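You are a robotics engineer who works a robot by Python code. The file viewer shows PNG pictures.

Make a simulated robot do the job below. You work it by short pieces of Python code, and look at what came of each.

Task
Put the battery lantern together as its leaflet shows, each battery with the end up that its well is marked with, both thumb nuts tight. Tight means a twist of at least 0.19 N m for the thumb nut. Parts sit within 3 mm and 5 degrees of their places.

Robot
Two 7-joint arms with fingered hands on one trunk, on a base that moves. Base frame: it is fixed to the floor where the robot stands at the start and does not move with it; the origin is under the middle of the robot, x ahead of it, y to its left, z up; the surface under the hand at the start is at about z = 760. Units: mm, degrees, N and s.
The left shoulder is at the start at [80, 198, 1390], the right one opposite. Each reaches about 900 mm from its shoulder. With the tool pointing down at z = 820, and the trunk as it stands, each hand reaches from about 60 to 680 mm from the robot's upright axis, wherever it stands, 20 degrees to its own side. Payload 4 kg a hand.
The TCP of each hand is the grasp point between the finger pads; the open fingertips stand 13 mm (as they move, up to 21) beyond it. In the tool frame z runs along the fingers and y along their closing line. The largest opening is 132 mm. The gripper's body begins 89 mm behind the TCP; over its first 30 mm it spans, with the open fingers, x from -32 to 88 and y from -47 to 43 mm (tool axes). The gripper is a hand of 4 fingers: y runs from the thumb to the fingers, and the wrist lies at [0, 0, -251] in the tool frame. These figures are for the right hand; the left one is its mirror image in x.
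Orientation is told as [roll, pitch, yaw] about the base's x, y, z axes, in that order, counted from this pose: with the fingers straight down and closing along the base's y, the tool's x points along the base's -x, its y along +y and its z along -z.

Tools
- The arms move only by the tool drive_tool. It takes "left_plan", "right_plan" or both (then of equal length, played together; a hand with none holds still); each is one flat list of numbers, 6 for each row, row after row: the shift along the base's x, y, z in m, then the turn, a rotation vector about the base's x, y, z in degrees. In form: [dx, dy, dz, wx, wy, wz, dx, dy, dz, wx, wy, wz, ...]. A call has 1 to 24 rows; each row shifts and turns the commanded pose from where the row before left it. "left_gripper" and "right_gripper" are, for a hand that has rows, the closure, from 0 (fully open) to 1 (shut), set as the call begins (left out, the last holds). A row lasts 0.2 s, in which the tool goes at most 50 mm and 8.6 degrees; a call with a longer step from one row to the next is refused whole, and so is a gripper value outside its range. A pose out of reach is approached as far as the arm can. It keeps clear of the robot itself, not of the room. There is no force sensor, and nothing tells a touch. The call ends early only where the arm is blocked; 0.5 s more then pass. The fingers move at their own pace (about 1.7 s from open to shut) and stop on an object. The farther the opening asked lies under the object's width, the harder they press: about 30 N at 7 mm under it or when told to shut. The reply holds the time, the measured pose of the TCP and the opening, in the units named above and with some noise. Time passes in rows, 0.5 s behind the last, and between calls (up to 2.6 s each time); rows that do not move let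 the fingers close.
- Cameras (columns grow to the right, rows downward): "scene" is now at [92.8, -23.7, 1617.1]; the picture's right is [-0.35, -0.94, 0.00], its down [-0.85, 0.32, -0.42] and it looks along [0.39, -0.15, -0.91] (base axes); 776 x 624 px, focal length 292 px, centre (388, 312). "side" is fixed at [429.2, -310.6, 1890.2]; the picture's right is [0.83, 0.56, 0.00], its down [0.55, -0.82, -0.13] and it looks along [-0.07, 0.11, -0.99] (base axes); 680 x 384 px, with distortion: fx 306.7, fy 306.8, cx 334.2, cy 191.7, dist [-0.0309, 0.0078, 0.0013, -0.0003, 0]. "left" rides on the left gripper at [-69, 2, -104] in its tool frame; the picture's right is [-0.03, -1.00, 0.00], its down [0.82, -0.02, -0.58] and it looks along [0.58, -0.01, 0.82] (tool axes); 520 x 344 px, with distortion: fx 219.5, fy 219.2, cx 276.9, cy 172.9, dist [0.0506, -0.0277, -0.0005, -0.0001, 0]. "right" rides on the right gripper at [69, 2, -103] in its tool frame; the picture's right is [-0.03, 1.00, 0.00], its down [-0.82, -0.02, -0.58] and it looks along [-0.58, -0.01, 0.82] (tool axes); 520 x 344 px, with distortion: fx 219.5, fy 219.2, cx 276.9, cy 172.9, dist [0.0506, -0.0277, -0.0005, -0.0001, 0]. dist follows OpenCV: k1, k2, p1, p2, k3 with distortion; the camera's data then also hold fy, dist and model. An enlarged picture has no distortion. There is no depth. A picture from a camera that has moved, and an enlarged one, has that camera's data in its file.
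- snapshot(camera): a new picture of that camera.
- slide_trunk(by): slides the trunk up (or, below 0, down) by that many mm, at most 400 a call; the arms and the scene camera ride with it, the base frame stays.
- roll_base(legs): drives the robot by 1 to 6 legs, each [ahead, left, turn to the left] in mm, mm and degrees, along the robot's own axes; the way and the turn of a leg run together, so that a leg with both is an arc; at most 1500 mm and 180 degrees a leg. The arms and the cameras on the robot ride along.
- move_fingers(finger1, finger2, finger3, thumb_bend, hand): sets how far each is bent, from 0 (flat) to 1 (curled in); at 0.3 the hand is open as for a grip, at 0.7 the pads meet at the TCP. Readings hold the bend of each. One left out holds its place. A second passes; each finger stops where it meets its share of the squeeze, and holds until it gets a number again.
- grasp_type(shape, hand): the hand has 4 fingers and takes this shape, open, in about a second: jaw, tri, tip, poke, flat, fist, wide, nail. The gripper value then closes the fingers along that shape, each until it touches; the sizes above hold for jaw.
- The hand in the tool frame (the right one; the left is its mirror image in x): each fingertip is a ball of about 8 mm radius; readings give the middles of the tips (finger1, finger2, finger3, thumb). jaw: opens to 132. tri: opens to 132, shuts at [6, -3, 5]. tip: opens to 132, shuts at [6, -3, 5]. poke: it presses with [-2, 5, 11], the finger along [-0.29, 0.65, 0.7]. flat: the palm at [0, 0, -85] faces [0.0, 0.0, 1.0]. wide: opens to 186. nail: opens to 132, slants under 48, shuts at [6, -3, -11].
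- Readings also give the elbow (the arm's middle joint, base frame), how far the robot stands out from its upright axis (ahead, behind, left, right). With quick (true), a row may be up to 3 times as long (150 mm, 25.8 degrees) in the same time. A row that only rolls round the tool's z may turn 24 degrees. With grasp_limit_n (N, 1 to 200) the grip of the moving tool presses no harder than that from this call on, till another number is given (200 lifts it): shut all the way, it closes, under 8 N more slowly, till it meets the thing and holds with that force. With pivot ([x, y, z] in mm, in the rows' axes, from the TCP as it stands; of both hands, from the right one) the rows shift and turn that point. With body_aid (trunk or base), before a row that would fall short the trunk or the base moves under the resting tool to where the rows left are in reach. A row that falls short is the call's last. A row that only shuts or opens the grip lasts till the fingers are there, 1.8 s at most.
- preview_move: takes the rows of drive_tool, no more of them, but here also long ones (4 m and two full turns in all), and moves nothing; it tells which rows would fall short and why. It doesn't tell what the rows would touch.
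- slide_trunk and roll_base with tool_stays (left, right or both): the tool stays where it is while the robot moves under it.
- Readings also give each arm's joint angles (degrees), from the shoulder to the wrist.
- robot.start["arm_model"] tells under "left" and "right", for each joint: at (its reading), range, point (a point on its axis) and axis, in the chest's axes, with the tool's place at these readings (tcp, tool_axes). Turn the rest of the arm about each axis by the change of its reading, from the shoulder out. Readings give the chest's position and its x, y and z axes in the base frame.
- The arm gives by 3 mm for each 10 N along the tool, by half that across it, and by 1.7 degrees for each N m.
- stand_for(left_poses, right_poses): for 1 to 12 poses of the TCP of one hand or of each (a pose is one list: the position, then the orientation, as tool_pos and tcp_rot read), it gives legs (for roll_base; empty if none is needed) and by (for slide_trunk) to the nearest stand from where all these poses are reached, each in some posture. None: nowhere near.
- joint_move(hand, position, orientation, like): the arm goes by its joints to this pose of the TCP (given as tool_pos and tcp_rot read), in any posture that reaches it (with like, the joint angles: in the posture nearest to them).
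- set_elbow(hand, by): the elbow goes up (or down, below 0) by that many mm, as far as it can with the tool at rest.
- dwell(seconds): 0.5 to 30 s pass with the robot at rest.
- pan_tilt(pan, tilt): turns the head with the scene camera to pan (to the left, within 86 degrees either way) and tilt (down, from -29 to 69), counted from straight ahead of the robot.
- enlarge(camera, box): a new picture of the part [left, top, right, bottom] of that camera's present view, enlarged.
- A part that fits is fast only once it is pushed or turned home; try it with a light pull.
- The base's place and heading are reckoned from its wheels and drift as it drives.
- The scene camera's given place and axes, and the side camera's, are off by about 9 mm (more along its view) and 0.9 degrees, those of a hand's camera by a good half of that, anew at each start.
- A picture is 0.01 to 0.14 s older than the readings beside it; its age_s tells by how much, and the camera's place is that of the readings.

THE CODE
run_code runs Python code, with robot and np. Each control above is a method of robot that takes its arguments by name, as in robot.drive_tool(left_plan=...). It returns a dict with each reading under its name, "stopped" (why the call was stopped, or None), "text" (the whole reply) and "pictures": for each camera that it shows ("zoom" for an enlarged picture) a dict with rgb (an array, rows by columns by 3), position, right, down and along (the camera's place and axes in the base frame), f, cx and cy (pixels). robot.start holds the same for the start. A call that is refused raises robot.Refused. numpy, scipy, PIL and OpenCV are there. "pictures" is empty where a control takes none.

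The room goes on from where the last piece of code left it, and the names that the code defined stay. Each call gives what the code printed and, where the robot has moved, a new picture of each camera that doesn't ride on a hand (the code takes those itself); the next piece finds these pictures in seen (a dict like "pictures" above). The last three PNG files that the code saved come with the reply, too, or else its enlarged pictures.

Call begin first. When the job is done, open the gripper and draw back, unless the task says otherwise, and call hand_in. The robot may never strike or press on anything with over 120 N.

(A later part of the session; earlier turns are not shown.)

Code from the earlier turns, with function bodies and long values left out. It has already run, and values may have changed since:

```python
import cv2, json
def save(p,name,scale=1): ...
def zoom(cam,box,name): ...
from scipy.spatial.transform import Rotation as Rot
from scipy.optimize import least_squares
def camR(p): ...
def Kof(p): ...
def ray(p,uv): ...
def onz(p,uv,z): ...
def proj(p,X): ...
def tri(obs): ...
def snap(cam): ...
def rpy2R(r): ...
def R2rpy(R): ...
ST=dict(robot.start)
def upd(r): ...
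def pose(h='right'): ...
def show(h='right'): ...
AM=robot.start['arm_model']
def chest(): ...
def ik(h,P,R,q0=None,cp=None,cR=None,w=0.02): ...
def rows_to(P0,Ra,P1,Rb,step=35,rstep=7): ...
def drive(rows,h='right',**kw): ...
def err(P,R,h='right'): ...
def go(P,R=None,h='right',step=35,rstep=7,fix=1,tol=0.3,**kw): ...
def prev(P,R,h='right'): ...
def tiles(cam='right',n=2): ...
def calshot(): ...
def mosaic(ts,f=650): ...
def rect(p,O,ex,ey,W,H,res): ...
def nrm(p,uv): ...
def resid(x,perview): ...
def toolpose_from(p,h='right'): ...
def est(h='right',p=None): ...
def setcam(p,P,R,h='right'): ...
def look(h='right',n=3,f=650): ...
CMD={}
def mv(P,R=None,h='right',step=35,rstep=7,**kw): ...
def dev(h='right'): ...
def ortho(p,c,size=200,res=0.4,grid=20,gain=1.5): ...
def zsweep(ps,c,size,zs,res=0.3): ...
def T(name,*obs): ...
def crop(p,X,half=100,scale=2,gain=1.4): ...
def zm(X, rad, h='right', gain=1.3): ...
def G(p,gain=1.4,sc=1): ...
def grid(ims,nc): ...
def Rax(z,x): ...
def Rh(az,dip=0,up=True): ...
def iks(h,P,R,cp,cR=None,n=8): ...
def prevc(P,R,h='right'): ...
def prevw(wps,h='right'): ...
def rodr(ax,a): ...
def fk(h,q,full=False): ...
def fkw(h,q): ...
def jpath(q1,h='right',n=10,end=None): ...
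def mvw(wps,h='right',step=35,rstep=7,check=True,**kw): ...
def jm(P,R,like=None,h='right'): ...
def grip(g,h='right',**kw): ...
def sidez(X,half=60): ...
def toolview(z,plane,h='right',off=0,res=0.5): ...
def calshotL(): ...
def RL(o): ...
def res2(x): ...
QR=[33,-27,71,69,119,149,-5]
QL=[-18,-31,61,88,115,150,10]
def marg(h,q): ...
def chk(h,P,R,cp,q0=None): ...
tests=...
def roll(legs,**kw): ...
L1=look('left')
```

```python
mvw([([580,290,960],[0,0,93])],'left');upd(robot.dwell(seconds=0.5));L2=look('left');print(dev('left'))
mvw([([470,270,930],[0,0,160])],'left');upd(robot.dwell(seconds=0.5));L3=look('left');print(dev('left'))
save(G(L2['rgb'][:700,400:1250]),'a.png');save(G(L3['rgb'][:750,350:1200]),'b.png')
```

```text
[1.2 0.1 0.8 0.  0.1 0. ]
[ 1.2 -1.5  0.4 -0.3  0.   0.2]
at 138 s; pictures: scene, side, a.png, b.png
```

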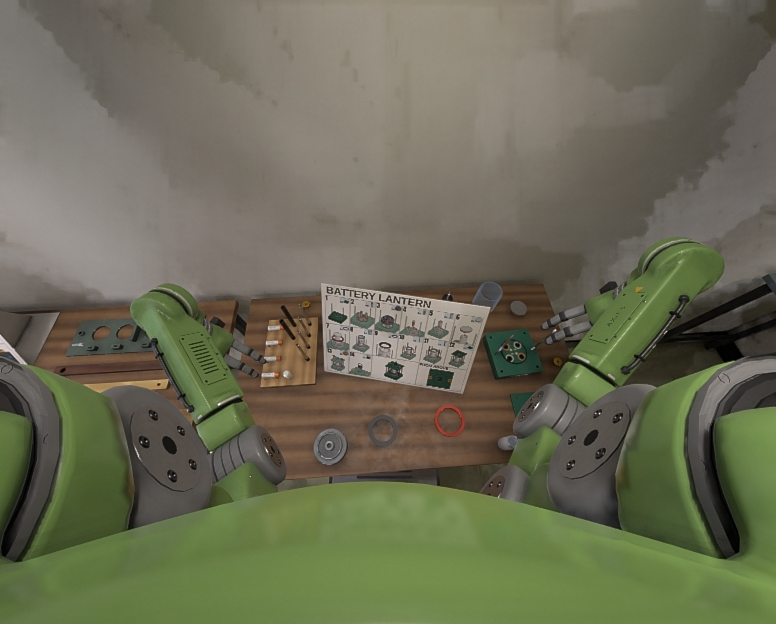

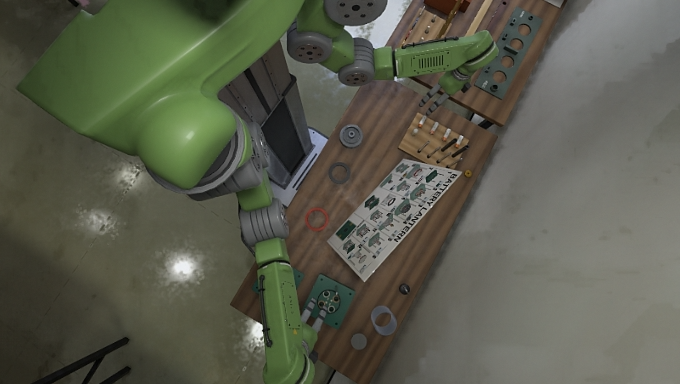

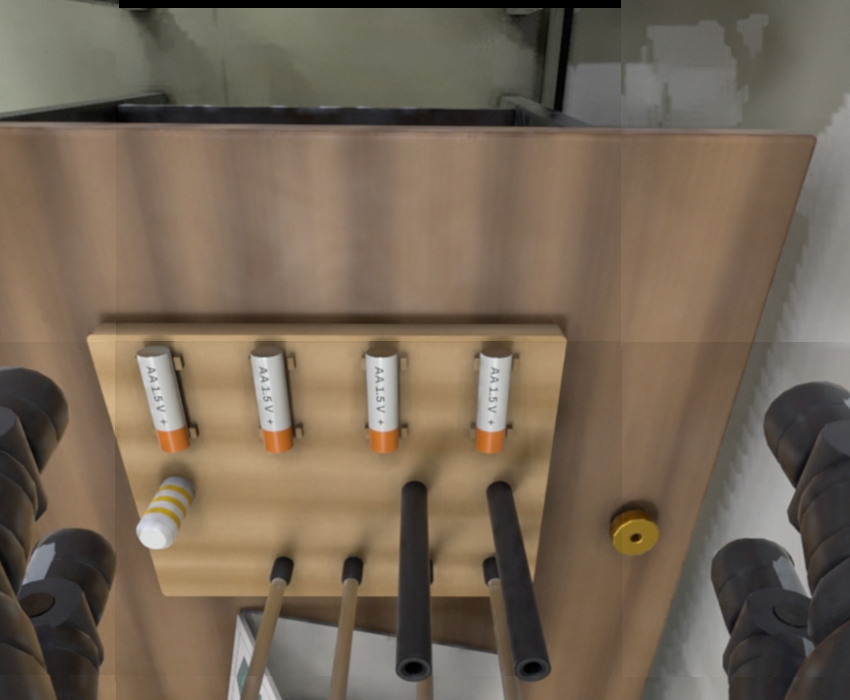

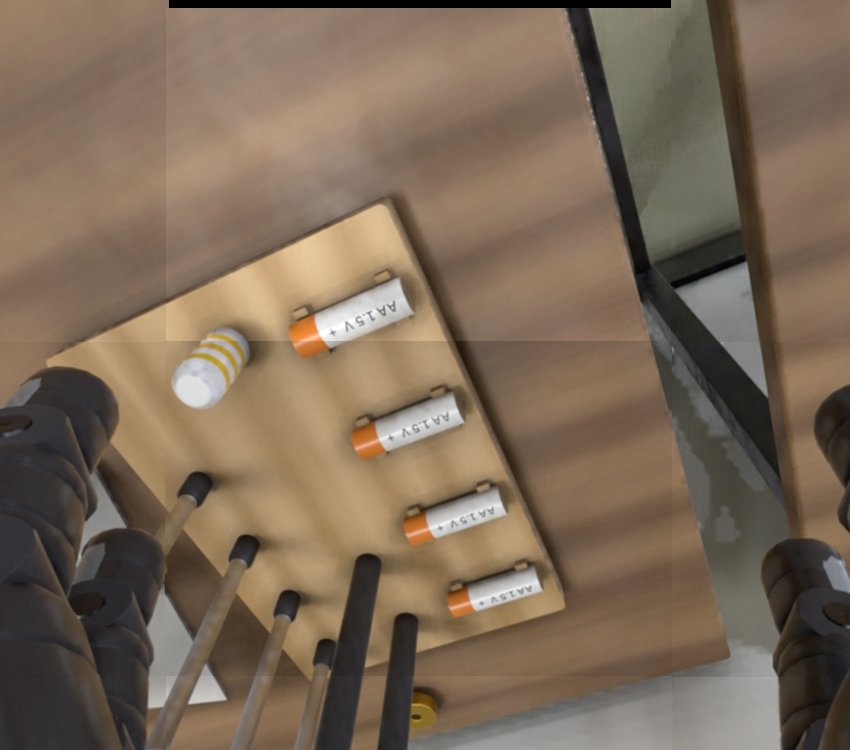

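```python
o1=np.array([300,0]);o2=np.array([400,0]);o3=np.array([350,0])
LED=T('LED top',(L1,o1+(331,62)),(L2,o2+(154,536)),(L3,o3+(194,389)))
T('sl1',(L1,o1+(352,471)),(L2,o2+(414,668)));T('sl2',(L1,o1+(373,564)),(L2,o2+(532,668)))
T('tray c',(L1,o1+(561,458)),(L2,o2+(566,337)),(L3,o3+(563,609)))
T('nut2',(L2,o2+(636,538)),(L3,o3+(417,716)))
# orange band centroids
def orange(p):
    hsv=cv2.cvtColor(p['rgb'],cv2.COLOR_RGB2HSV);m=((hsv[...,0]>6)&(hsv[...,0]<15)&(hsv[...,1]>175)&(hsv[...,2]>90)).astype(np.uint8)
    n,l,st,ce=cv2.connectedComponentsWithStats(m);return [ce[i] for i in range(1,n) if st[i,4]>150]
for g1,g2,g3 in zip([(440,75),(454,211),(465,323),(474,417)],[(173,440),(278,440),(384,441),(490,441)],[(308,337),(368,440),(417,528),(460,601)]):
    obs=[]
    for p,o,g in((L1,o1,g1),(L2,o2,g2),(L3,o3,g3)):
        cs=orange(p);obs.append((p,min(cs,key=lambda c:np.linalg.norm(c-o-g))))
    T('band',*obs)
def peaks(p,c,z,size=220,res=0.3): return ortho(p,[c[0],c[1],z],size,res,20,1.3)
save(np.hstack([peaks(L1,[580,190],783),peaks(L2,[580,190],783)]),'a.png')
```

```text
LED top [463.8 166.9 817.7] [0.5 0.4 0.3]
sl1 [587.8 175.2 898.5] [0.5 0.5]
sl2 [632.3 178.2 898.6] [0.4 0.4]
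tray c [650.7 263.4 778.1] [0.9 0.3 1.2]
nut2 [713.9 152.4 776. ] [0.8 0.8]
band [466.3 200.3 779.4] [3.4 3.5 0.6]
band [518.1 204.  779.9] [3.5 3.5 0.4]
band [571.  207.8 779.9] [3.5 3.6 0.6]
band [623.6 211.6 780.3] [3.6 3.7 0.3]
at 138 s; pictures: a.png
```

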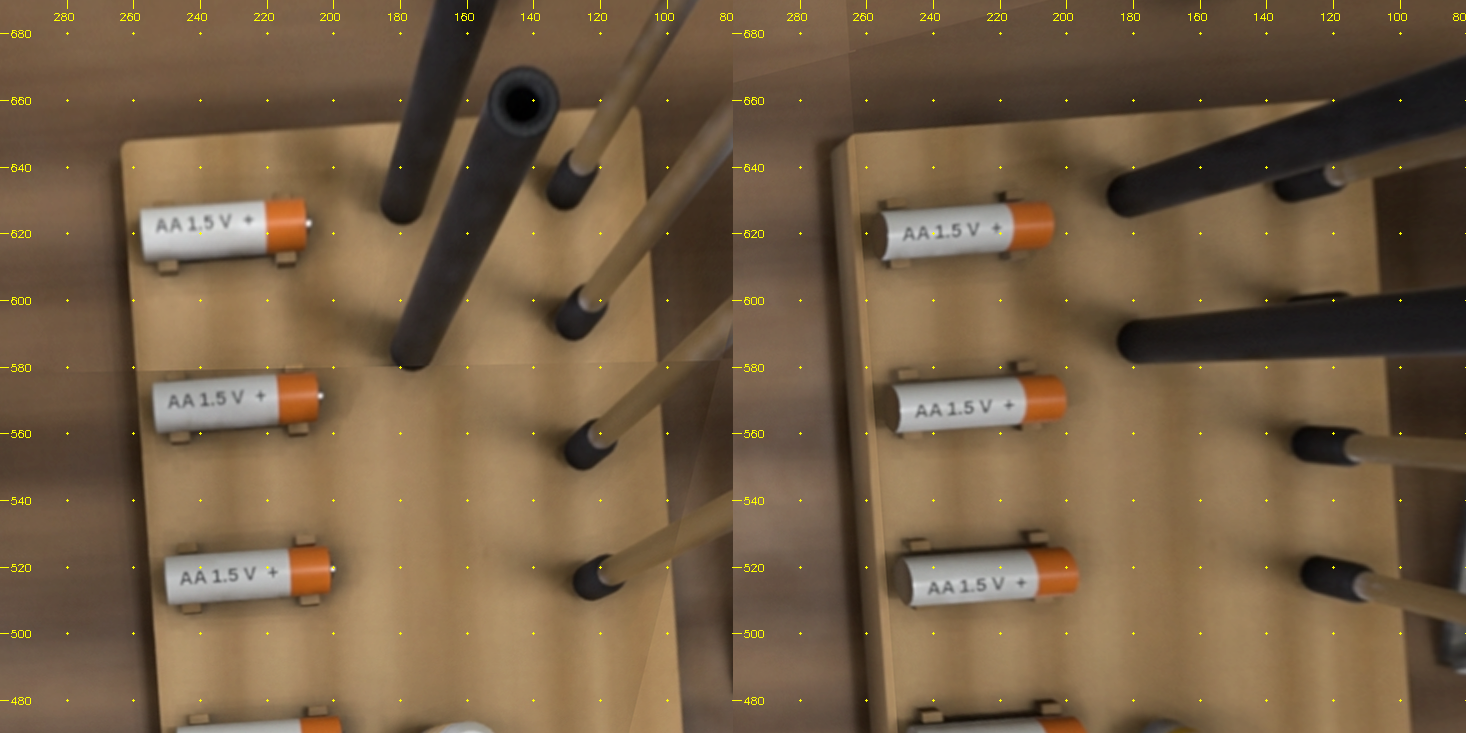

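```python
print(zsweep([L1,L2,L3],[517,228],14,np.arange(780,800,0.25),0.15),zsweep([L1,L2,L3],[465,224],14,np.arange(780,800,0.25),0.15),zsweep([L1,L2,L3],[569,231],14,np.arange(780,800,0.25),0.15))
def circ(c,a,r,n=48):
    a=np.array(a,float);a/=np.linalg.norm(a);e1=np.cross(a,[0.3,0.5,0.81]);e1/=np.linalg.norm(e1);e2=np.cross(a,e1)
    t=np.linspace(0,2*np.pi,n);return np.array(c)+r*(np.cos(t)[:,None]*e1+np.sin(t)[:,None]*e2)
def ov(p,X,half,curves,scale=3,gain=1.4,col=(0,255,255)):
    u,v=np.round(proj(p,X)).astype(int)
    M=np.array([[1/scale,0,u-half],[0,1/scale,v-half]]);n=int(2*half*scale)
    im=G(cv2.warpAffine(p['rgb'],M,(n,n),flags=cv2.INTER_CUBIC|cv2.WARP_INVERSE_MAP),gain).copy()
    for c in curves:
        q=(np.atleast_2d(proj(p,c))-[u-half,v-half])*scale
        if len(q)==1: cv2.drawMarker(im,tuple(np.round(q[0]).astype(int)),col,cv2.MARKER_CROSS,7,1)
        else: cv2.polylines(im,[np.round(q*16).astype(np.int32)],False,col,1,cv2.LINE_AA,4)
    return im
def cyl(c,a,r,l0,l1): 
    a=np.array(a,float);a/=np.linalg.norm(a);return [circ(np.array(c)+a*l0,a,r),circ(np.array(c)+a*l1,a,r)]
ab=np.array([np.sin(np.radians(3.9)),-np.cos(np.radians(3.9)),0])
BAT=[np.array([464.6,222.3,786.3])+k*np.array([51.9,3.55,0]) for k in range(4)]
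save(grid([ov(p,BAT[k],80,cyl(BAT[k],ab,7.25,-24.7,24.7),2.2) for k in (0,3) for p in (L1,L2,L3)],3),'a.png')
```

```text
(np.float64(791.5), np.float32(0.5138189)) (np.float64(792.0), np.float32(0.5135299)) (np.float64(791.5), np.float32(0.4979547))
at 138 s; pictures: a.png
```

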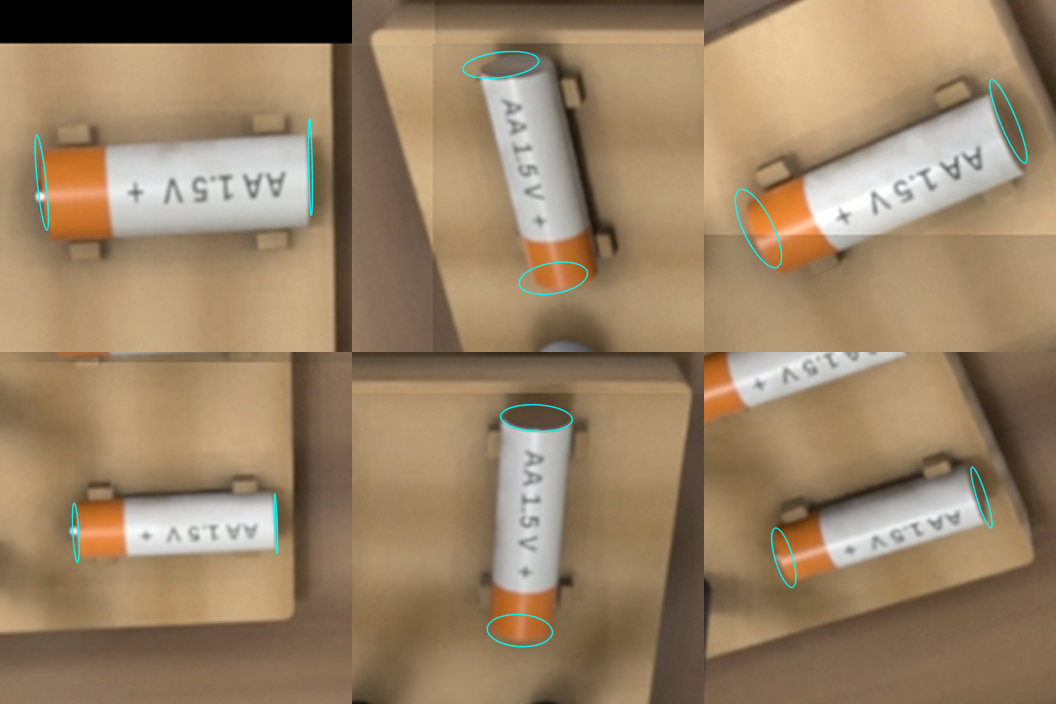

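```python
from scipy.ndimage import map_coordinates
def unit(a): a=np.array(a,float);return a/np.linalg.norm(a)
def sil(p,c,a,r,l0,l1,n=16):
    a=unit(a);c=np.array(c,float);v=c-p['position'];v=v-a*(v@a);d=np.linalg.norm(v);v/=d;nn=np.cross(a,v);s=r/d
    t=np.linspace(l0,l1,n)[:,None]
    return [c+a*t+r*(sg*nn*np.sqrt(1-s*s)-v*s) for sg in(1,-1)]
def arc(p,c,a,r,side='all',n=40,span=75):
    # side: 'all', 'near' (half facing camera), 'far'
    if side=='all':return circ(c,a,r,n)
    a=unit(a);v=p['position']-np.array(c);v=unit(v-a*(v@a))*(1 if side=='near' else -1);w=np.cross(a,v)
    t=np.radians(np.linspace(-span,span,n//2));return np.array(c)+r*(np.cos(t)[:,None]*v+np.sin(t)[:,None]*w)
def fimg(p):
    if '_f' not in p: p['_f']=cv2.GaussianBlur(np.sqrt(p['rgb'].astype(np.float32)+4),(0,0),0.8)
    return p['_f']
def efit(views,model,x0,ks=(6,3,2),prior=None,verbose=True,gmin=0.08):
    x=np.array(x0,float);x0=x.copy()
    for k in ks:
        tg=[]
        for p in views:
            cur=[np.atleast_2d(proj(p,c)) for c in model(x,p)]
            tn=np.vstack([np.gradient(c,axis=0) for c in cur]);uv=np.vstack(cur);nn=np.c_[-tn[:,1],tn[:,0]];nn/=np.linalg.norm(nn,axis=1,keepdims=True)+1e-9
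            s=np.arange(-k-0.5,k+0.51,0.25);F=fimg(p);tt=np.c_[nn[:,1],-nn[:,0]]
            prof=0
            for o in(-1,0,1):
                q=uv[:,None]+nn[:,None]*s[None,:,None]+o*tt[:,None]
                prof=prof+np.stack([map_coordinates(F[...,ch],[q[...,1],q[...,0]],order=1,mode='nearest') for ch in range(3)],-1)/3
            g=np.linalg.norm(prof[:,4:]-prof[:,:-4],axis=-1);sm=s[2:-2];gw=g*(1-0.3*(sm/k)**2);j=gw.argmax(1);gm=g[np.arange(len(j)),j]
            ok=(j>0)&(j<len(sm)-1)&(gm>gmin)&(uv[:,0]>2)&(uv[:,1]>2)&(uv[:,0]<F.shape[1]-3)&(uv[:,1]<F.shape[0]-3)
            tg.append((uv+nn*sm[j][:,None],nn,ok*np.sqrt(np.minimum(gm/max(np.median(gm),1e-6),1))))
        def f(x):
            o=[((np.vstack([np.atleast_2d(proj(p,c)) for c in model(x,p)])-t)*nn).sum(1)*w for p,(t,nn,w) in zip(views,tg)]
            if prior is not None:o.append((x-x0)/np.array(prior))
            return np.concatenate(o)
        s_=least_squares(f,x,loss='soft_l1',f_scale=0.5,diff_step=None,x_scale=1.0);x=s_.x
    if verbose:print('fit',np.array2string(x,precision=2),'med',np.median(np.abs(s_.fun[s_.fun!=0])).round(2),'ok',np.mean(np.concatenate([t[2]>0 for t in tg])).round(2))
    return x
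def mbat(x,p):
    a=np.array([np.sin(np.radians(x[3])),-np.cos(np.radians(x[3])),0]);c=x[:3]
    o=sil(p,c,a,x[4],-13,13)
    for e in(-1,1):
        cc=c+a*e*x[5]/2;v=p['position']-cc
        # the half of the end circle that faces the camera is always visible
        o.append(arc(p,cc,a,x[4],'near',span=60))
    return o
for k in range(4):
    x=efit([L1,L2,L3],mbat,list(np.array([466.5,222.3,785])+k*np.array([51.2,3.55,0]))+[3.9,7.25,48.7],ks=(4,2,2));BAT[k]=x[:3]
save(grid([ov(p,BAT[k],80,mbat(np.r_[BAT[k],x[3:]],p),2.2) for k in (0,) for p in (L1,L2,L3)],3),'a.png')
```

```text
fit [466.82 222.36 784.8    3.93   7.07  47.96] med 0.23 ok 1.0
fit [517.4  225.82 784.49   4.01   7.04  48.09] med 0.22 ok 1.0
fit [568.97 229.36 784.46   4.01   7.    48.27] med 0.24 ok 1.0
fit [620.66 232.88 784.25   4.14   7.01  48.3 ] med 0.24 ok 1.0
at 138 s; pictures: a.png
```

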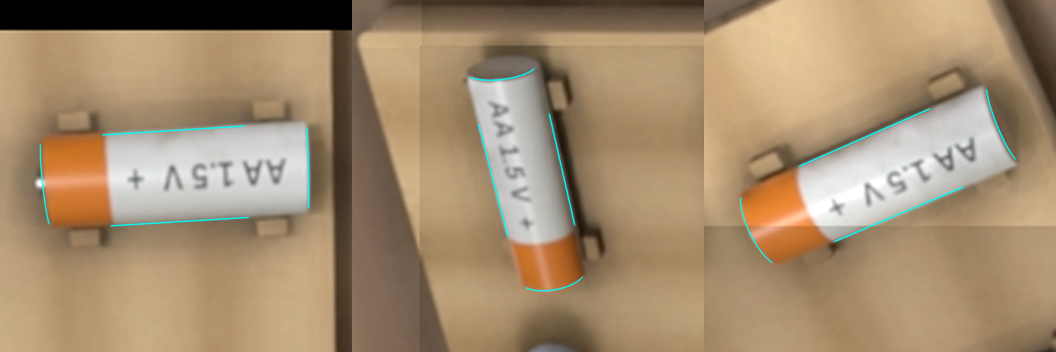

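```python
def fing(h,**kw):
    r=upd(robot.move_fingers(hand=h,**kw));return r
def tips(h): return np.array(ST[h+'_fingertips'])
grip(0.77,'left');print(ST['left_opening'],ST['left_bend'],tips('left').tolist())
for b in (0.55,0.62,0.66,0.7):
    fing('left',finger1=b,thumb_bend=b);print(b,ST['left_opening'],ST['left_bend'],tips('left').tolist())
grip(0.77,'left');print(ST['left_opening'],ST['left_bend'],tips('left').tolist())
s_=np.sqrt(.5);cp,cR=chest()
def HO(X,tilt=45,az=0):
    M=Rot.from_euler('z',az,degrees=True).as_matrix();t=np.radians(tilt)
    zL=M@[0,-np.sin(t),-np.cos(t)];a=M@[0,-np.cos(t),np.sin(t)]
    return np.array(X,float),a,zL
for X in ([420,-117,850],[440,-117,900]):
  X,a,zL=HO(X)
  for nm,h,P,R in [('L+','left',X-18*a,Rax(zL,a)),('L-','left',X-18*a,Rax(zL,-a)),('Rup','right',X+24*a+18*zL,Rax(-a,-zL)),('Rdn','right',X+24*a+18*zL,Rax(-a,zL))]:
    q,e=ik(h,P,R,QR if h=='right' else QL,w=0.003);print(X,nm,q,round(e,1),fk(h,q,True)[2][2:4].round().tolist())
```

```text
26.1 [0.66, 0.66, 0.66, 0.62] [[-17.8, 15.8, 2.5], [18.3, 14.6, 3.5], [17.7, -15.3, 2.7], [-18.2, -19.1, 3.7]]
0.55 49.8 [0.55, 0.61, 0.61, 0.55] [[-18.3, 32.2, 5.7], [18.3, 23.5, 4.2], [18.7, -22.7, 5.9], [-18.4, -31.9, 5.3]]
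0.62 28.2 [0.62, 0.61, 0.61, 0.61] [[-17.5, 21.8, 4.9], [18.3, 23.5, 4.2], [18.7, -22.7, 5.9], [-17.5, -22.6, 5.3]]
0.66 14.0 [0.66, 0.61, 0.61, 0.65] [[-18.5, 14.6, 5.5], [18.3, 23.5, 4.2], [18.7, -22.7, 5.9], [-17.6, -15.7, 4.3]]
0.7 0.8 [0.7, 0.61, 0.61, 0.7] [[-18.5, 8.3, 5.0], [18.3, 23.5, 4.2], [18.7, -22.7, 5.9], [-18.0, -8.3, 5.0]]
30.6 [0.61, 0.61, 0.61, 0.6] [[-17.7, 23.8, 4.3], [18.3, 23.5, 4.2], [18.7, -22.7, 5.9], [-17.5, -22.9, 5.4]]
[ 420. -117.  850.] L+ [  6.9  -7.1 -12.1 116.3 162.  144.8 -59.2] 100.5 [[58.0, 195.0, -167.0], [37.0, 193.0, -337.0]]
[ 420. -117.  850.] L- [  6.9  -7.1 -12.1 116.3 162.  144.8 120.9] 100.6 [[58.0, 195.0, -167.0], [37.0, 193.0, -337.0]]
[ 420. -117.  850.] Rup [ 11.3  -8.7 -12.1 118.1 162.  146.9 116.6] 81.8 [[54.0, -192.0, -166.0], [28.0, -187.0, -336.0]]
[ 420. -117.  850.] Rdn [ 11.3  -8.7 -12.1 118.1 162.  146.9 -63.4] 81.8 [[54.0, -192.0, -166.0], [28.0, -187.0, -336.0]]
[ 440. -117.  900.] L+ [  2.   -4.8 -12.1 122.6 162.  146.7 -50.9] 78.3 [[65.0, 197.0, -167.0], [50.0, 197.0, -338.0]]
[ 440. -117.  900.] L- [  2.   -4.8 -12.1 122.6 162.  146.7 129.1] 78.3 [[65.0, 197.0, -167.0], [51.0, 197.0, -338.0]]
[ 440. -117.  900.] Rup [  6.6  -6.2 -12.1 124.3 162.  149.4 124.5] 61.0 [[61.0, -195.0, -167.0], [43.0, -193.0, -338.0]]
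[ 440. -117.  900.] Rdn [  6.6  -6.2 -12.1 124.3 162.  149.4 -55.5] 61.0 [[61.0, -195.0, -167.0], [42.0, -193.0, -338.0]]
at 144 s; pictures: scene, side
```

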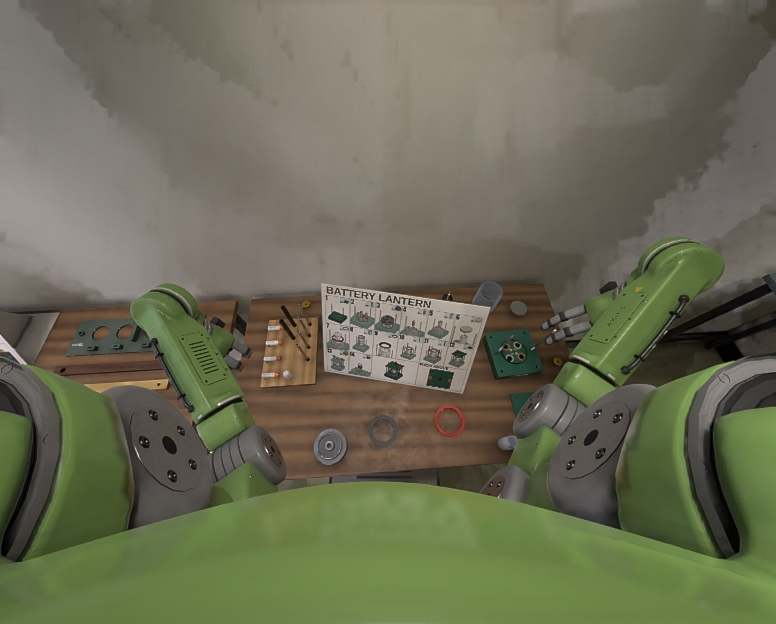

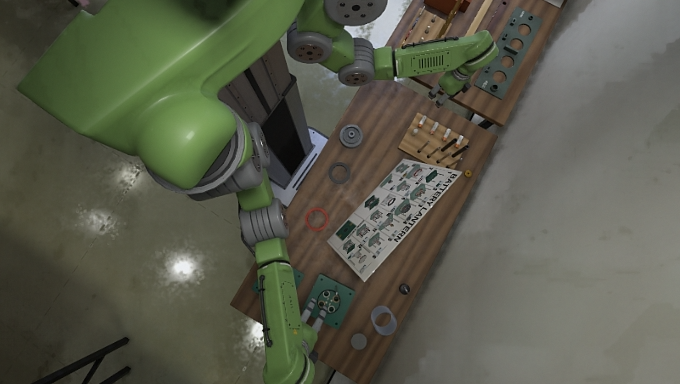

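```python
print([q.round().tolist() for q in iks('right',[539,-515,850],rpy2R([0,0,0]),cp,cR,10)])
print([q.round().tolist() for q in iks('left',[539,230,850],rpy2R([0,0,90]),cp,cR,10)])
def score(h,P,R,cp):
    q,e=ik(h,P,R,QR if h=='right' else QL,np.array(cp,float),np.eye(3),w=0.003);return e,q
import itertools
res=[]
for cpx in ([127,-117,1400],[20,-117,1350]):
  for X in ([420,-117,900],):
    for tilt in (45,):
      for lean in (0,20,35,50,70):
        # lean: the V plane leans so that both tools point forward too
        M=Rot.from_euler('y',-lean,degrees=True).as_matrix()
        X_,a,zL=HO(X,tilt);a=M@a;zL=M@zL
        eL,qL=score('left',X_-18*a,Rax(zL,a),cpx);eR,qR=score('right',X_+24*a+18*zL,Rax(-a,-zL),cpx)
        print(cpx,X,tilt,lean,round(eL),qL.round(),round(eR),qR.round())
```

```text
[[31.0, 3.0, 10.0, 86.0, 137.0, 124.0, 16.0], [31.0, -9.0, 36.0, 68.0, 39.0, -117.0, -82.0], [31.0, 6.0, 3.0, 91.0, 44.0, -125.0, -77.0], [31.0, -15.0, 50.0, 56.0, 36.0, -112.0, -85.0], [31.0, -14.0, 47.0, 59.0, 37.0, -113.0, -84.0]]
[[24.0, -7.0, 23.0, 83.0, 43.0, -123.0, -161.0], [24.0, -18.0, 46.0, 66.0, 38.0, -115.0, -166.0]]
[127, -117, 1400] [420, -117, 900] 45 0 75 [  4.  -8. -12. 126. 162. 148. -53.] 58 [  8. -10. -12. 128. 162. 151. 123.]
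[127, -117, 1400] [420, -117, 900] 45 20 100 [-56. -37. -12. 134. 162.  45.  46.] 103 [ 32. -21. -12. 133. 162. 156.  85.]
[127, -117, 1400] [420, -117, 900] 45 35 70 [-52. -64.  34. 101. 162.  20.  48.] 88 [ 86. -51. -12. 130. 162. 144.  26.]
[127, -117, 1400] [420, -117, 900] 45 50 45 [-46. -64.  35.  94. 162.   2.  45.] 59 [105. -63.  10. 113. 139. 160. -15.]
[127, -117, 1400] [420, -117, 900] 45 70 0 [ -7. -63.  42.  78. 121. -48.  82.] 36 [ 99. -64.  26.  91. 151. 162. -25.]
[20, -117, 1350] [420, -117, 900] 45 0 53 [ -2.   8. -12. 118. 162. 148. -43.] 39 [  2.   8. -12. 120. 162. 152. 133.]
[20, -117, 1350] [420, -117, 900] 45 20 93 [ -9.   3. -12. 131. 162. 133. -37.] 83 [ -2.   2. -12. 133. 162. 141. 133.]
[20, -117, 1350] [420, -117, 900] 45 35 112 [-34. -15. -12. 138. 162.  80.   3.] 113 [-24. -11. -12. 143. 162. 100. 166.]
[20, -117, 1350] [420, -117, 900] 45 50 94 [-40. -64.  56.  84. 162.  13.  36.] 124 [-31. -18. -12. 143. 162.  78. 170.]
[20, -117, 1350] [420, -117, 900] 45 70 0 [ -3. -63.  67.  63. 107. -50.  99.] 121 [105. -51. -24. 128. 154. 162. -24.]
at 144 s; pictures: none, as the robot has not moved
```

```python
QL2=[24,-10,30,80,43,-120,-120]
for X,tilt,az in (([440,-200,930],90,0),([440,-200,930],75,0),([440,-200,930],75,20),([450,-230,960],80,15)):
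  X,a,zL=HO(X,tilt,az);print(X,tilt,az)
  for nm,h,P,R,q0 in [('L+','left',X-18*a,Rax(zL,a),[0,-10,30,80,120,-120,-150]),('L-','left',X-18*a,Rax(zL,-a),[0,-10,30,80,120,-120,20]),('Rup','right',X+24*a+18*zL,Rax(-a,-zL),QR),('Rdn','right',X+24*a+18*zL,Rax(-a,zL),QR)]:
    q,e=ik(h,P,R,q0,w=0.003);print('  ',nm,q.round(),round(e,1),fk(h,q,True)[2][2:4].round().tolist())
for k in (0,3):
    q,e=ik('left',BAT[k]+[0,0,6],rpy2R([0,0,94]),QL2,w=0.003);print(q,e)
    q,e=ik('left',BAT[k]+[0,0,200],rpy2R([0,0,94]),QL2,w=0.003);print(q,e)
```

```text
[ 440. -200.  930.] 90 0
   L+ [  -6.   -5.  -12.   85.  123. -102. -170.] 8.6 [[65.0, 199.0, -167.0], [51.0, 201.0, -338.0]]
   L- [  -7.  -18.   15.   67.  124. -101.    5.] 0.0 [[29.0, 204.0, -160.0], [57.0, 201.0, -329.0]]
   Rup [-22. -29.  33. 113. 108. 162. 130.] 0.0 [[3.0, -228.0, -146.0], [48.0, -210.0, -311.0]]
   Rdn [-22. -51.  68.  90. 129. 136. -29.] 0.0 [[-42.0, -247.0, -105.0], [34.0, -216.0, -256.0]]
[ 440. -200.  930.] 75 0
   L+ [  -8.  -25.   20.   81.  105.  -94. -163.] 0.0 [[8.0, 208.0, -152.0], [29.0, 205.0, -322.0]]
   L- [ -8. -26.  21.  81. 105. -94.  17.] 0.0 [[7.0, 208.0, -151.0], [29.0, 205.0, -321.0]]
   Rup [ -6. -35.  36. 112. 139. 144. 135.] 0.0 [[-18.0, -208.0, -137.0], [21.0, -203.0, -304.0]]
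   Rdn [ -6. -51.  61.  96. 148. 130. -37.] 0.0 [[-52.0, -211.0, -105.0], [12.0, -204.0, -264.0]]
[ 440. -200.  930.] 75 20
   L+ [ -18.  -22.  -12.  110.   98.  -59. -170.] 3.7 [[19.0, 217.0, -156.0], [-42.0, 236.0, -315.0]]
   L- [-18. -38.  21.  90. 101. -58.   5.] 0.0 [[-21.0, 230.0, -131.0], [-37.0, 235.0, -302.0]]
   Rup [ -7. -27.  33. 109. 124. 162. 101.] 0.0 [[2.0, -206.0, -149.0], [54.0, -200.0, -312.0]]
   Rdn [ -7. -50.  69.  85. 144. 136. -61.] 0.0 [[-48.0, -212.0, -108.0], [41.0, -202.0, -255.0]]
[ 450. -230.  960.] 80 15
   L+ [ -21.  -17.  -12.  108.  103.  -62. -170.] 0.7 [[33.0, 215.0, -161.0], [-13.0, 233.0, -325.0]]
   L- [-21. -34.  22.  88. 105. -62.   6.] 0.0 [[-9.0, 232.0, -139.0], [-9.0, 232.0, -311.0]]
   Rup [ -4. -39.  55. 101. 119. 162. 102.] 0.0 [[-28.0, -205.0, -129.0], [52.0, -199.0, -282.0]]
   Rdn [ -4. -55.  77.  85. 136. 141. -62.] 0.0 [[-58.0, -208.0, -97.0], [40.0, -200.0, -238.0]]
[  28.3  -18.1   21.2   86.2   34.8 -108.4 -169.6] 0.00020347149039149818
[  28.3  -36.2   62.1   89.8   66.6 -155.6 -137.7] 0.00027031559723387155
[  20.    12.4   13.7   58.1   31.4 -101.4 -164.6] 0.0002579411834451093
[  20.     0.7   45.2   67.4   61.2 -149.3 -134.9] 0.00016759172671415367
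at 144 s; pictures: none, as the robot has not moved
```

```python
mvw([([520,330,1060],[0,0,150])],'left');show('left')
PT,RT=np.array([540,320,1030.]),rpy2R([0,0,150])
q1,e=ik('left',PT,RT,[35,-25,55,80,60,-150,-90],w=0.003);print(q1,e)
w=jpath(q1,'left',n=20,end=(PT,RT))
print([P.round().tolist() for P,R in w]);print(prevw(w,'left'))
```

```text
left pos [ 519.1  328.6 1060.9] rot [  0.1  -0.2 150.1] open 31.3 q [ 38.1 -20.8  86.4  50.2 112.8 156.1 -45.2] t 145.9
[  35.3  -13.4   68.9   61.4   69.5 -158.9  -85.8] 0.00016945925955548854
[[504.0, 394.0, 1068.0], [495.0, 455.0, 1093.0], [497.0, 507.0, 1132.0], [508.0, 546.0, 1181.0], [529.0, 570.0, 1235.0], [558.0, 576.0, 1289.0], [595.0, 566.0, 1338.0], [635.0, 541.0, 1376.0], [676.0, 503.0, 1400.0], [715.0, 456.0, 1407.0], [747.0, 405.0, 1397.0], [770.0, 354.0, 1370.0], [782.0, 309.0, 1328.0], [780.0, 272.0, 1277.0], [765.0, 247.0, 1219.0], [736.0, 236.0, 1162.0], [696.0, 239.0, 1110.0], [648.0, 255.0, 1068.0], [594.0, 283.0, 1040.0], [540.0, 320.0, 1030.0]]
every row is in reach
at 146 s; pictures: scene, side
```

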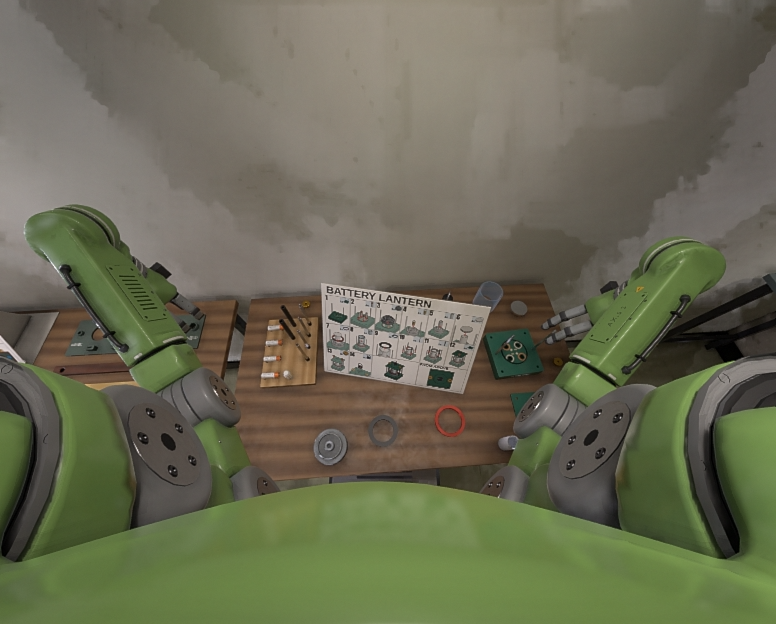

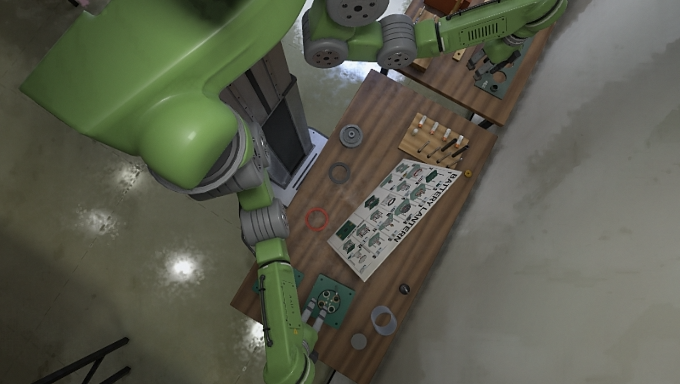

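```python
print(onz(L2,o2+(565,30),0),onz(L2,o2+(560,100),0),onz(L1,o1+(715,287),0))
def jpath2(qs,h,n=8,end=None):
    q0=np.array(ST[h+'_joint angles']);w=[]
    for q1 in qs:
        q1=np.array(q1,float)
        w+=[fkw(h,q0+(q1-q0)*s) for s in np.linspace(0,1,n+1)[1:]];q0=q1
    w=[(P,Rot.from_matrix(R).as_matrix()) for P,R in w]
    if end is not None:w[-1]=(np.array(end[0],float),end[1])
    return w
w=jpath2([[58,-22,80,58,100,50,-55],[68,-20,75,62,80,-70,-70],q1],'left',7,(PT,RT))
print([P.round().tolist() for P,R in w]);print(prevw(w,'left'))
```

```text
[769.2 402.6   0. ] [778.2 325.2   0. ] [772.2 577.8   0. ]
[[487.0, 405.0, 1066.0], [455.0, 475.0, 1087.0], [426.0, 536.0, 1121.0], [403.0, 586.0, 1165.0], [387.0, 624.0, 1214.0], [380.0, 649.0, 1265.0], [382.0, 662.0, 1312.0], [414.0, 660.0, 1360.0], [453.0, 647.0, 1391.0], [497.0, 625.0, 1402.0], [538.0, 599.0, 1390.0], [570.0, 572.0, 1359.0], [589.0, 546.0, 1310.0], [588.0, 524.0, 1250.0], [617.0, 472.0, 1204.0], [629.0, 423.0, 1159.0], [626.0, 381.0, 1117.0], [612.0, 349.0, 1081.0], [589.0, 328.0, 1054.0], [564.0, 318.0, 1036.0], [540.0, 320.0, 1030.0]]
every row is in reach
at 146 s; pictures: scene, side
```

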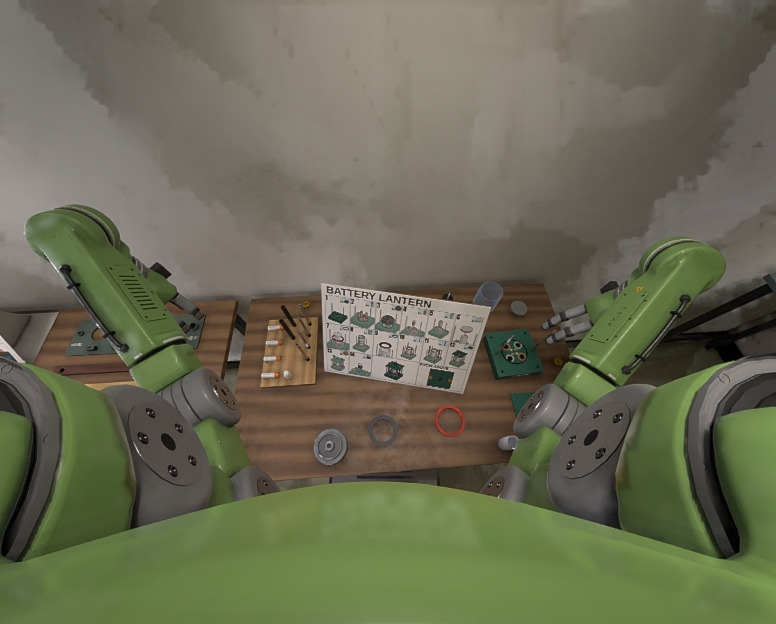

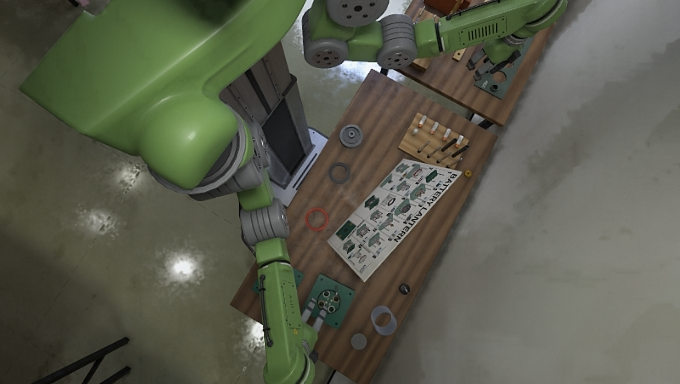

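```python
mvw(w,'left',step=30,rstep=6);show('left')
def slide(by,**kw):
    r=upd(robot.slide_trunk(by=by,**kw));upd(robot.dwell(seconds=0.5))
    if not kw.get('tool_stays')=='both':
        for h in('left','right'):
            if kw.get('tool_stays')!=h: CMD[h]=est(h)
    print('chest',ST['chest position'],r['stopped'])
slide(-70,tool_stays='both');print(dev('left'),dev('right'))
RB=rpy2R([0,0,94]);
print(prevw([([470,245,950],RB),([467,240,791],RB)],'left'))
print(prevw([([620,255,950],RB),([620,250,791],RB)],'left'))
X,a,zL=HO([450,-80,950],80,0)
print(prevw([([470,245,960],RB),(X-18*a,Rax(zL,a))],'left'))
print(prevw([([470,245,960],RB),([460,150,970],rpy2R([0,0,180])),([460,100,970],rpy2R([0,0,270])),(X+18*a,Rax(zL,-a))],'left'))
print(prevw([([430,-330,1000],[0,0,60]),(X+64*a-18*zL,Rax(-a,zL)),(X+24*a-18*zL,Rax(-a,zL))],'right'))
```

```text
left pos [ 540.2  318.8 1029.2] rot [  0.3  -0.1 149.9] open 31.3 q [  35.4  -19.1   87.4   43.6   59.3 -146.7  -96.4] t 161.2
chest [127.7, -115.6, 1383.1] None
[ 0.6 -0.7  1.7 -0.3  0.1 -0.1] [-1.   0.1  0.1 -0.   0.1 -0. ]
every row is in reach
every row is in reach
left hand would fall short: row 2 (row 2: the arm would meet the robot's body; short by 225.0 mm and 56.0 degrees; another posture of the arm reaches the last pose; with body_aid the robot looks for a place from which the rows are in reach)
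left hand would fall short: row 2, 3, 4 (row 2: the arm would meet the robot's body; short by 19.0 mm and 17.0 degrees; another posture of the arm reaches the last pose; with body_aid the robot looks for a place from which the rows are in reach)
right hand would fall short: row 1, 2, 3 (row 1: the arm would meet the robot's body; short by 173.0 mm and 42.0 degrees; another posture of the arm reaches the last pose; with body_aid the robot looks for a place from which the rows are in reach)
at 164 s; pictures: scene, side
```

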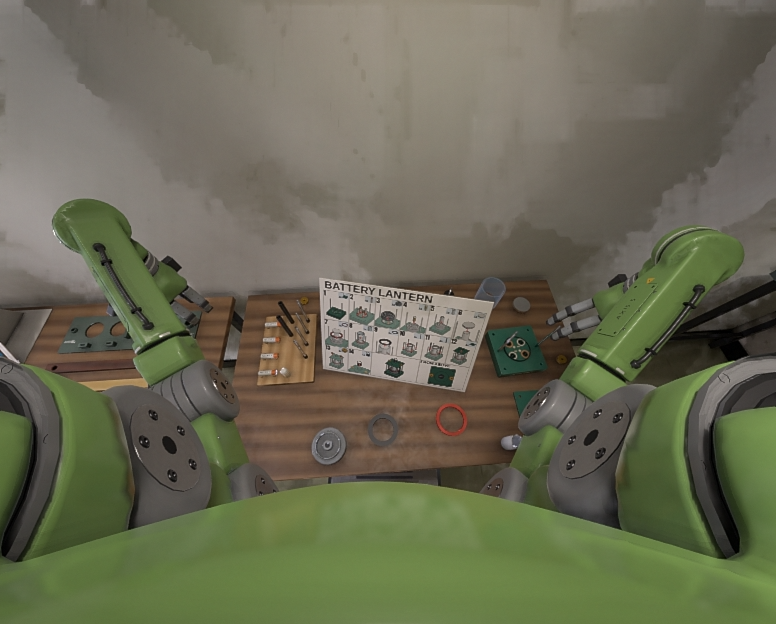

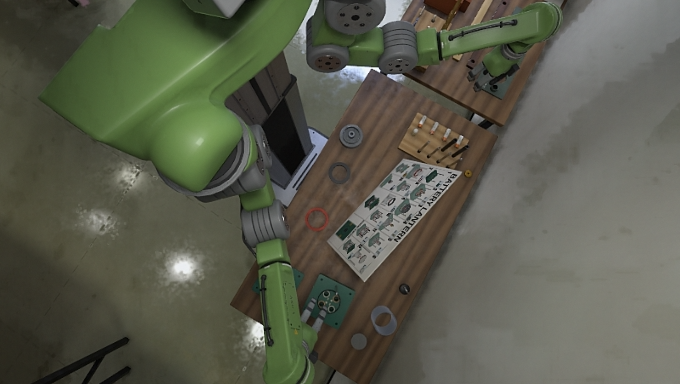

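```python
roll([[-110,0,0]]);print(ST['chest position'],ST['trunk travel left (down, up)'])
print(prevw([([470,245,950],RB),([467,240,791],RB)],'left'))
print(prevw([([620,255,950],RB),([620,250,791],RB)],'left'))
for Xh,tl in(([450,-80,950],80),([450,-120,930],80)):
    X,a,zL=HO(Xh,tl,0)
    print(prevw([([470,245,960],RB),(X-18*a,Rax(zL,a))],'left'))
    print(prevw([([470,245,960],RB),([470,150,970],rpy2R([0,0,180])),([470,100,970],rpy2R([0,0,270])),(X+18*a,Rax(zL,-a))],'left'))
    print(prevw([([450,-380,1000],[0,0,60]),(X+64*a-18*zL,Rax(-a,zL)),(X+24*a-18*zL,Rax(-a,zL))],'right'))
```

```text
base [ 122.8 -112.4    0.3] -> [14.2, -113.0, 0.2] None
[19.3, -114.4, 1384.4] [-793.0, 47.0]
every row is in reach
every row is in reach
every row is in reach
every row is in reach
every row is in reach
every row is in reach
every row is in reach
every row is in reach
at 167 s; pictures: scene, side
```

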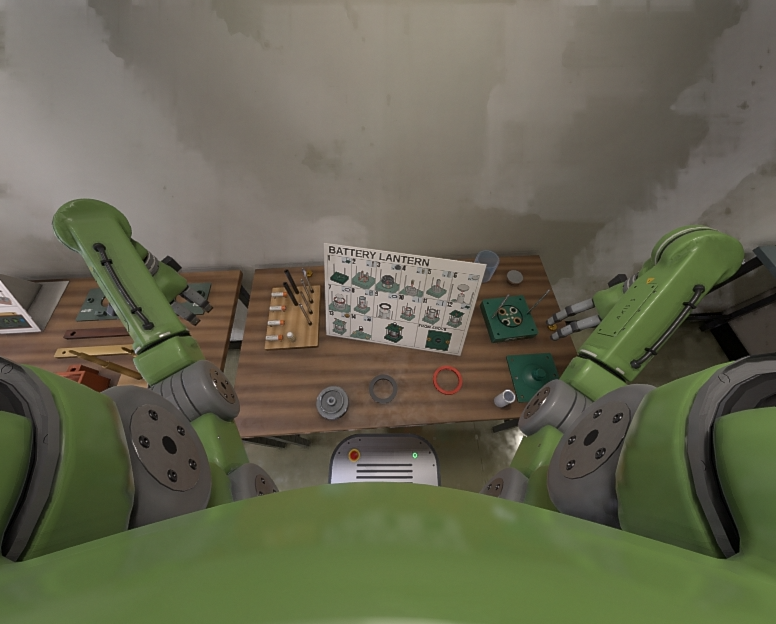

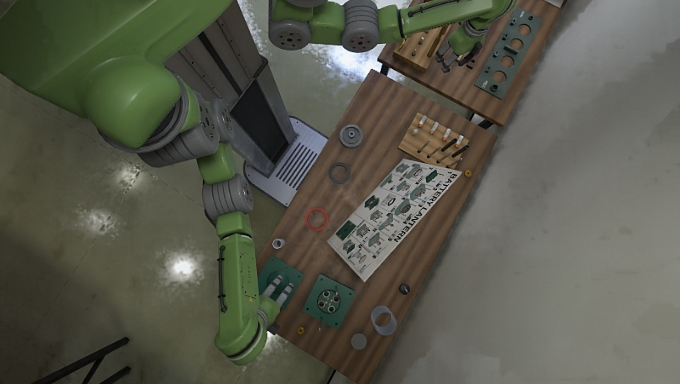

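```python
XH,aH,zH=HO([440,-110,930],80,0)
LM=(XH+18*aH-5*zH,Rax(zH,-aH))   # minus end up
LP=(XH-18*aH-5*zH,Rax(zH,aH))    # plus end up
RH=Rax(-aH,zH)
def rpose(d): return XH+(d+5)*aH-18*zH
mvw([([450,260,980],rpy2R([0,0,180])),([450,130,970],rpy2R([0,0,270])),LM],'left');show('left')
fing('left',finger1=0.25,thumb_bend=0.25,finger2=0.66,finger3=0.66);print(tips('left').tolist())
grip(0.77,'right')
mvw([([440,-380,1020],[0,0,60]),(rpose(90),RH)],'right');show()
print(prevw([(rpose(18.5),RH)],'right'));print(dev('left'),dev('right'))
Sn=snap('scene');u,v=proj(Sn,XH);b=robot.enlarge(camera='scene',box=[u-75,v-70,u+75,v+50])['pictures']['zoom'];save(G(b,1.2),'a.png')
```

```text
left pos [ 439.5 -110.   948.8] rot [ -0.7 -80.1 -89.6] open 31.3 q [   9.4  -27.5   72.8   27.1  117.6 -118.4   20.9] t 174.1
[[-18.0, 66.1, 5.1], [18.2, 14.8, 4.9], [18.2, -15.5, 4.9], [-18.1, -70.6, 5.5]]
right pos [ 439.9 -108.6 1027.6] rot [  0.4 -10.1  89.9] open 30.1 q [-25.  -24.1  82.2  61.4 125.5 153.5 -35.1] t 183.0
every row is in reach
[-0.3  0.2  0.4 -0.1  0.1 -0.3] [-0.7  0.1 -0.   0.1  0.3  0. ]
at 183 s; pictures: scene, side, a.png
```

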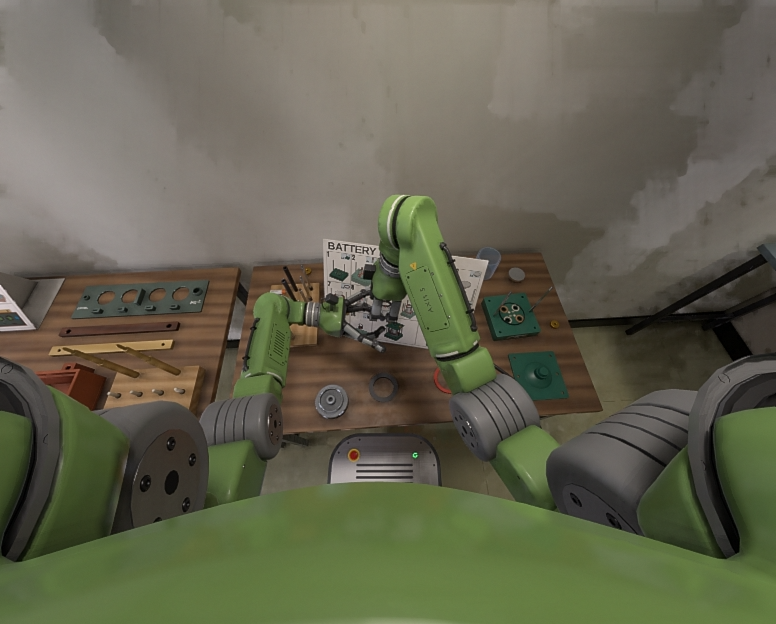

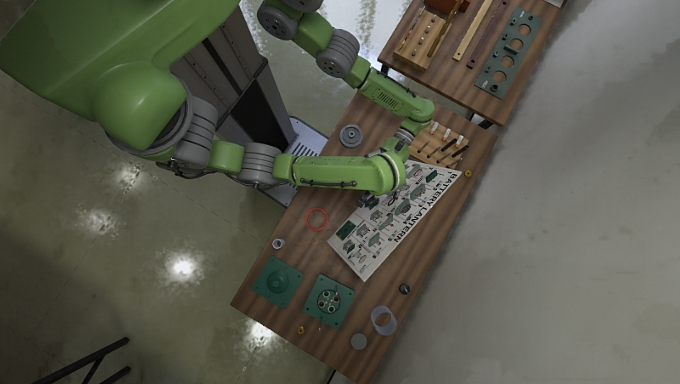

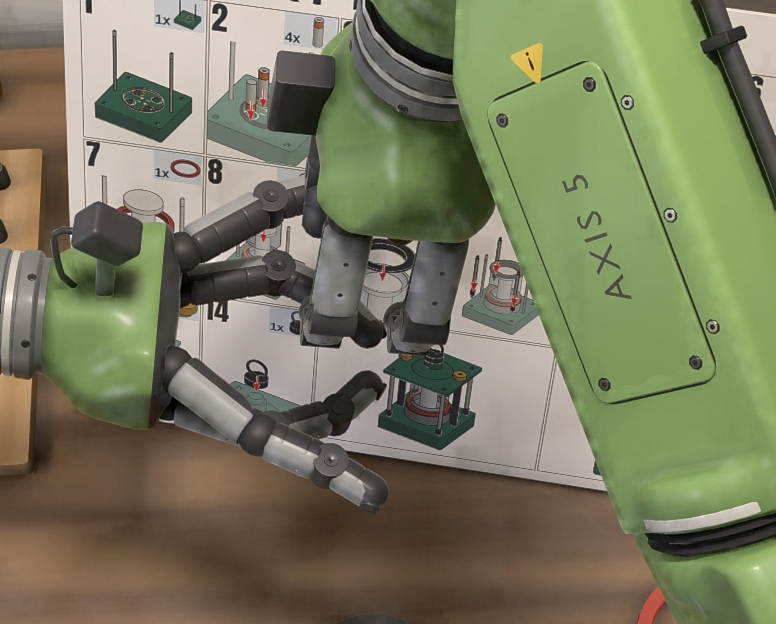

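```python
fing('left',finger1=0.2,thumb_bend=0.2);upd(robot.dwell(seconds=0.5));print(tips('left').tolist())
mvw([(rpose(50),RH)],'right',step=10);print(dev('left'),dev('right'))
mvw([(rpose(19),RH)],'right',step=5);upd(robot.dwell(seconds=0.5));print(dev('left'),dev('right'));print(tips('left').tolist(),tips('right').tolist())
Sn=snap('scene');u,v=proj(Sn,XH);b=robot.enlarge(camera='scene',box=[u-50,v-45,u+50,v+35])['pictures']['zoom']
save(grid([G(zm(XH+10*aH,50,'left')),G(zm(XH+10*aH,50,'right')),cv2.resize(G(b,1.2),(431,347))],3),'a.png')
```

```text
[[-18.1, 84.2, -0.1], [18.2, 14.8, 4.9], [18.2, -15.5, 4.9], [-18.3, -88.2, -1.8]]
[ 0.6 -1.9  1.2  0.   0.1 -0.2] [-1.5 -1.  -0.6  0.1  0.4  0. ]
[ 0.6 -1.9  1.2 -0.   0.1 -0.2] [-2.6 -0.5 -1.   0.1  0.3  0. ]
[[-18.1, 84.2, -0.1], [18.2, 14.8, 4.9], [18.2, -15.5, 4.9], [-18.3, -88.2, -1.8]] [[17.7, 23.3, 5.0], [-18.1, 22.7, 5.6], [-18.3, -22.5, 4.9], [17.8, -22.6, 4.4]]
at 188 s; pictures: scene, side, a.png
```

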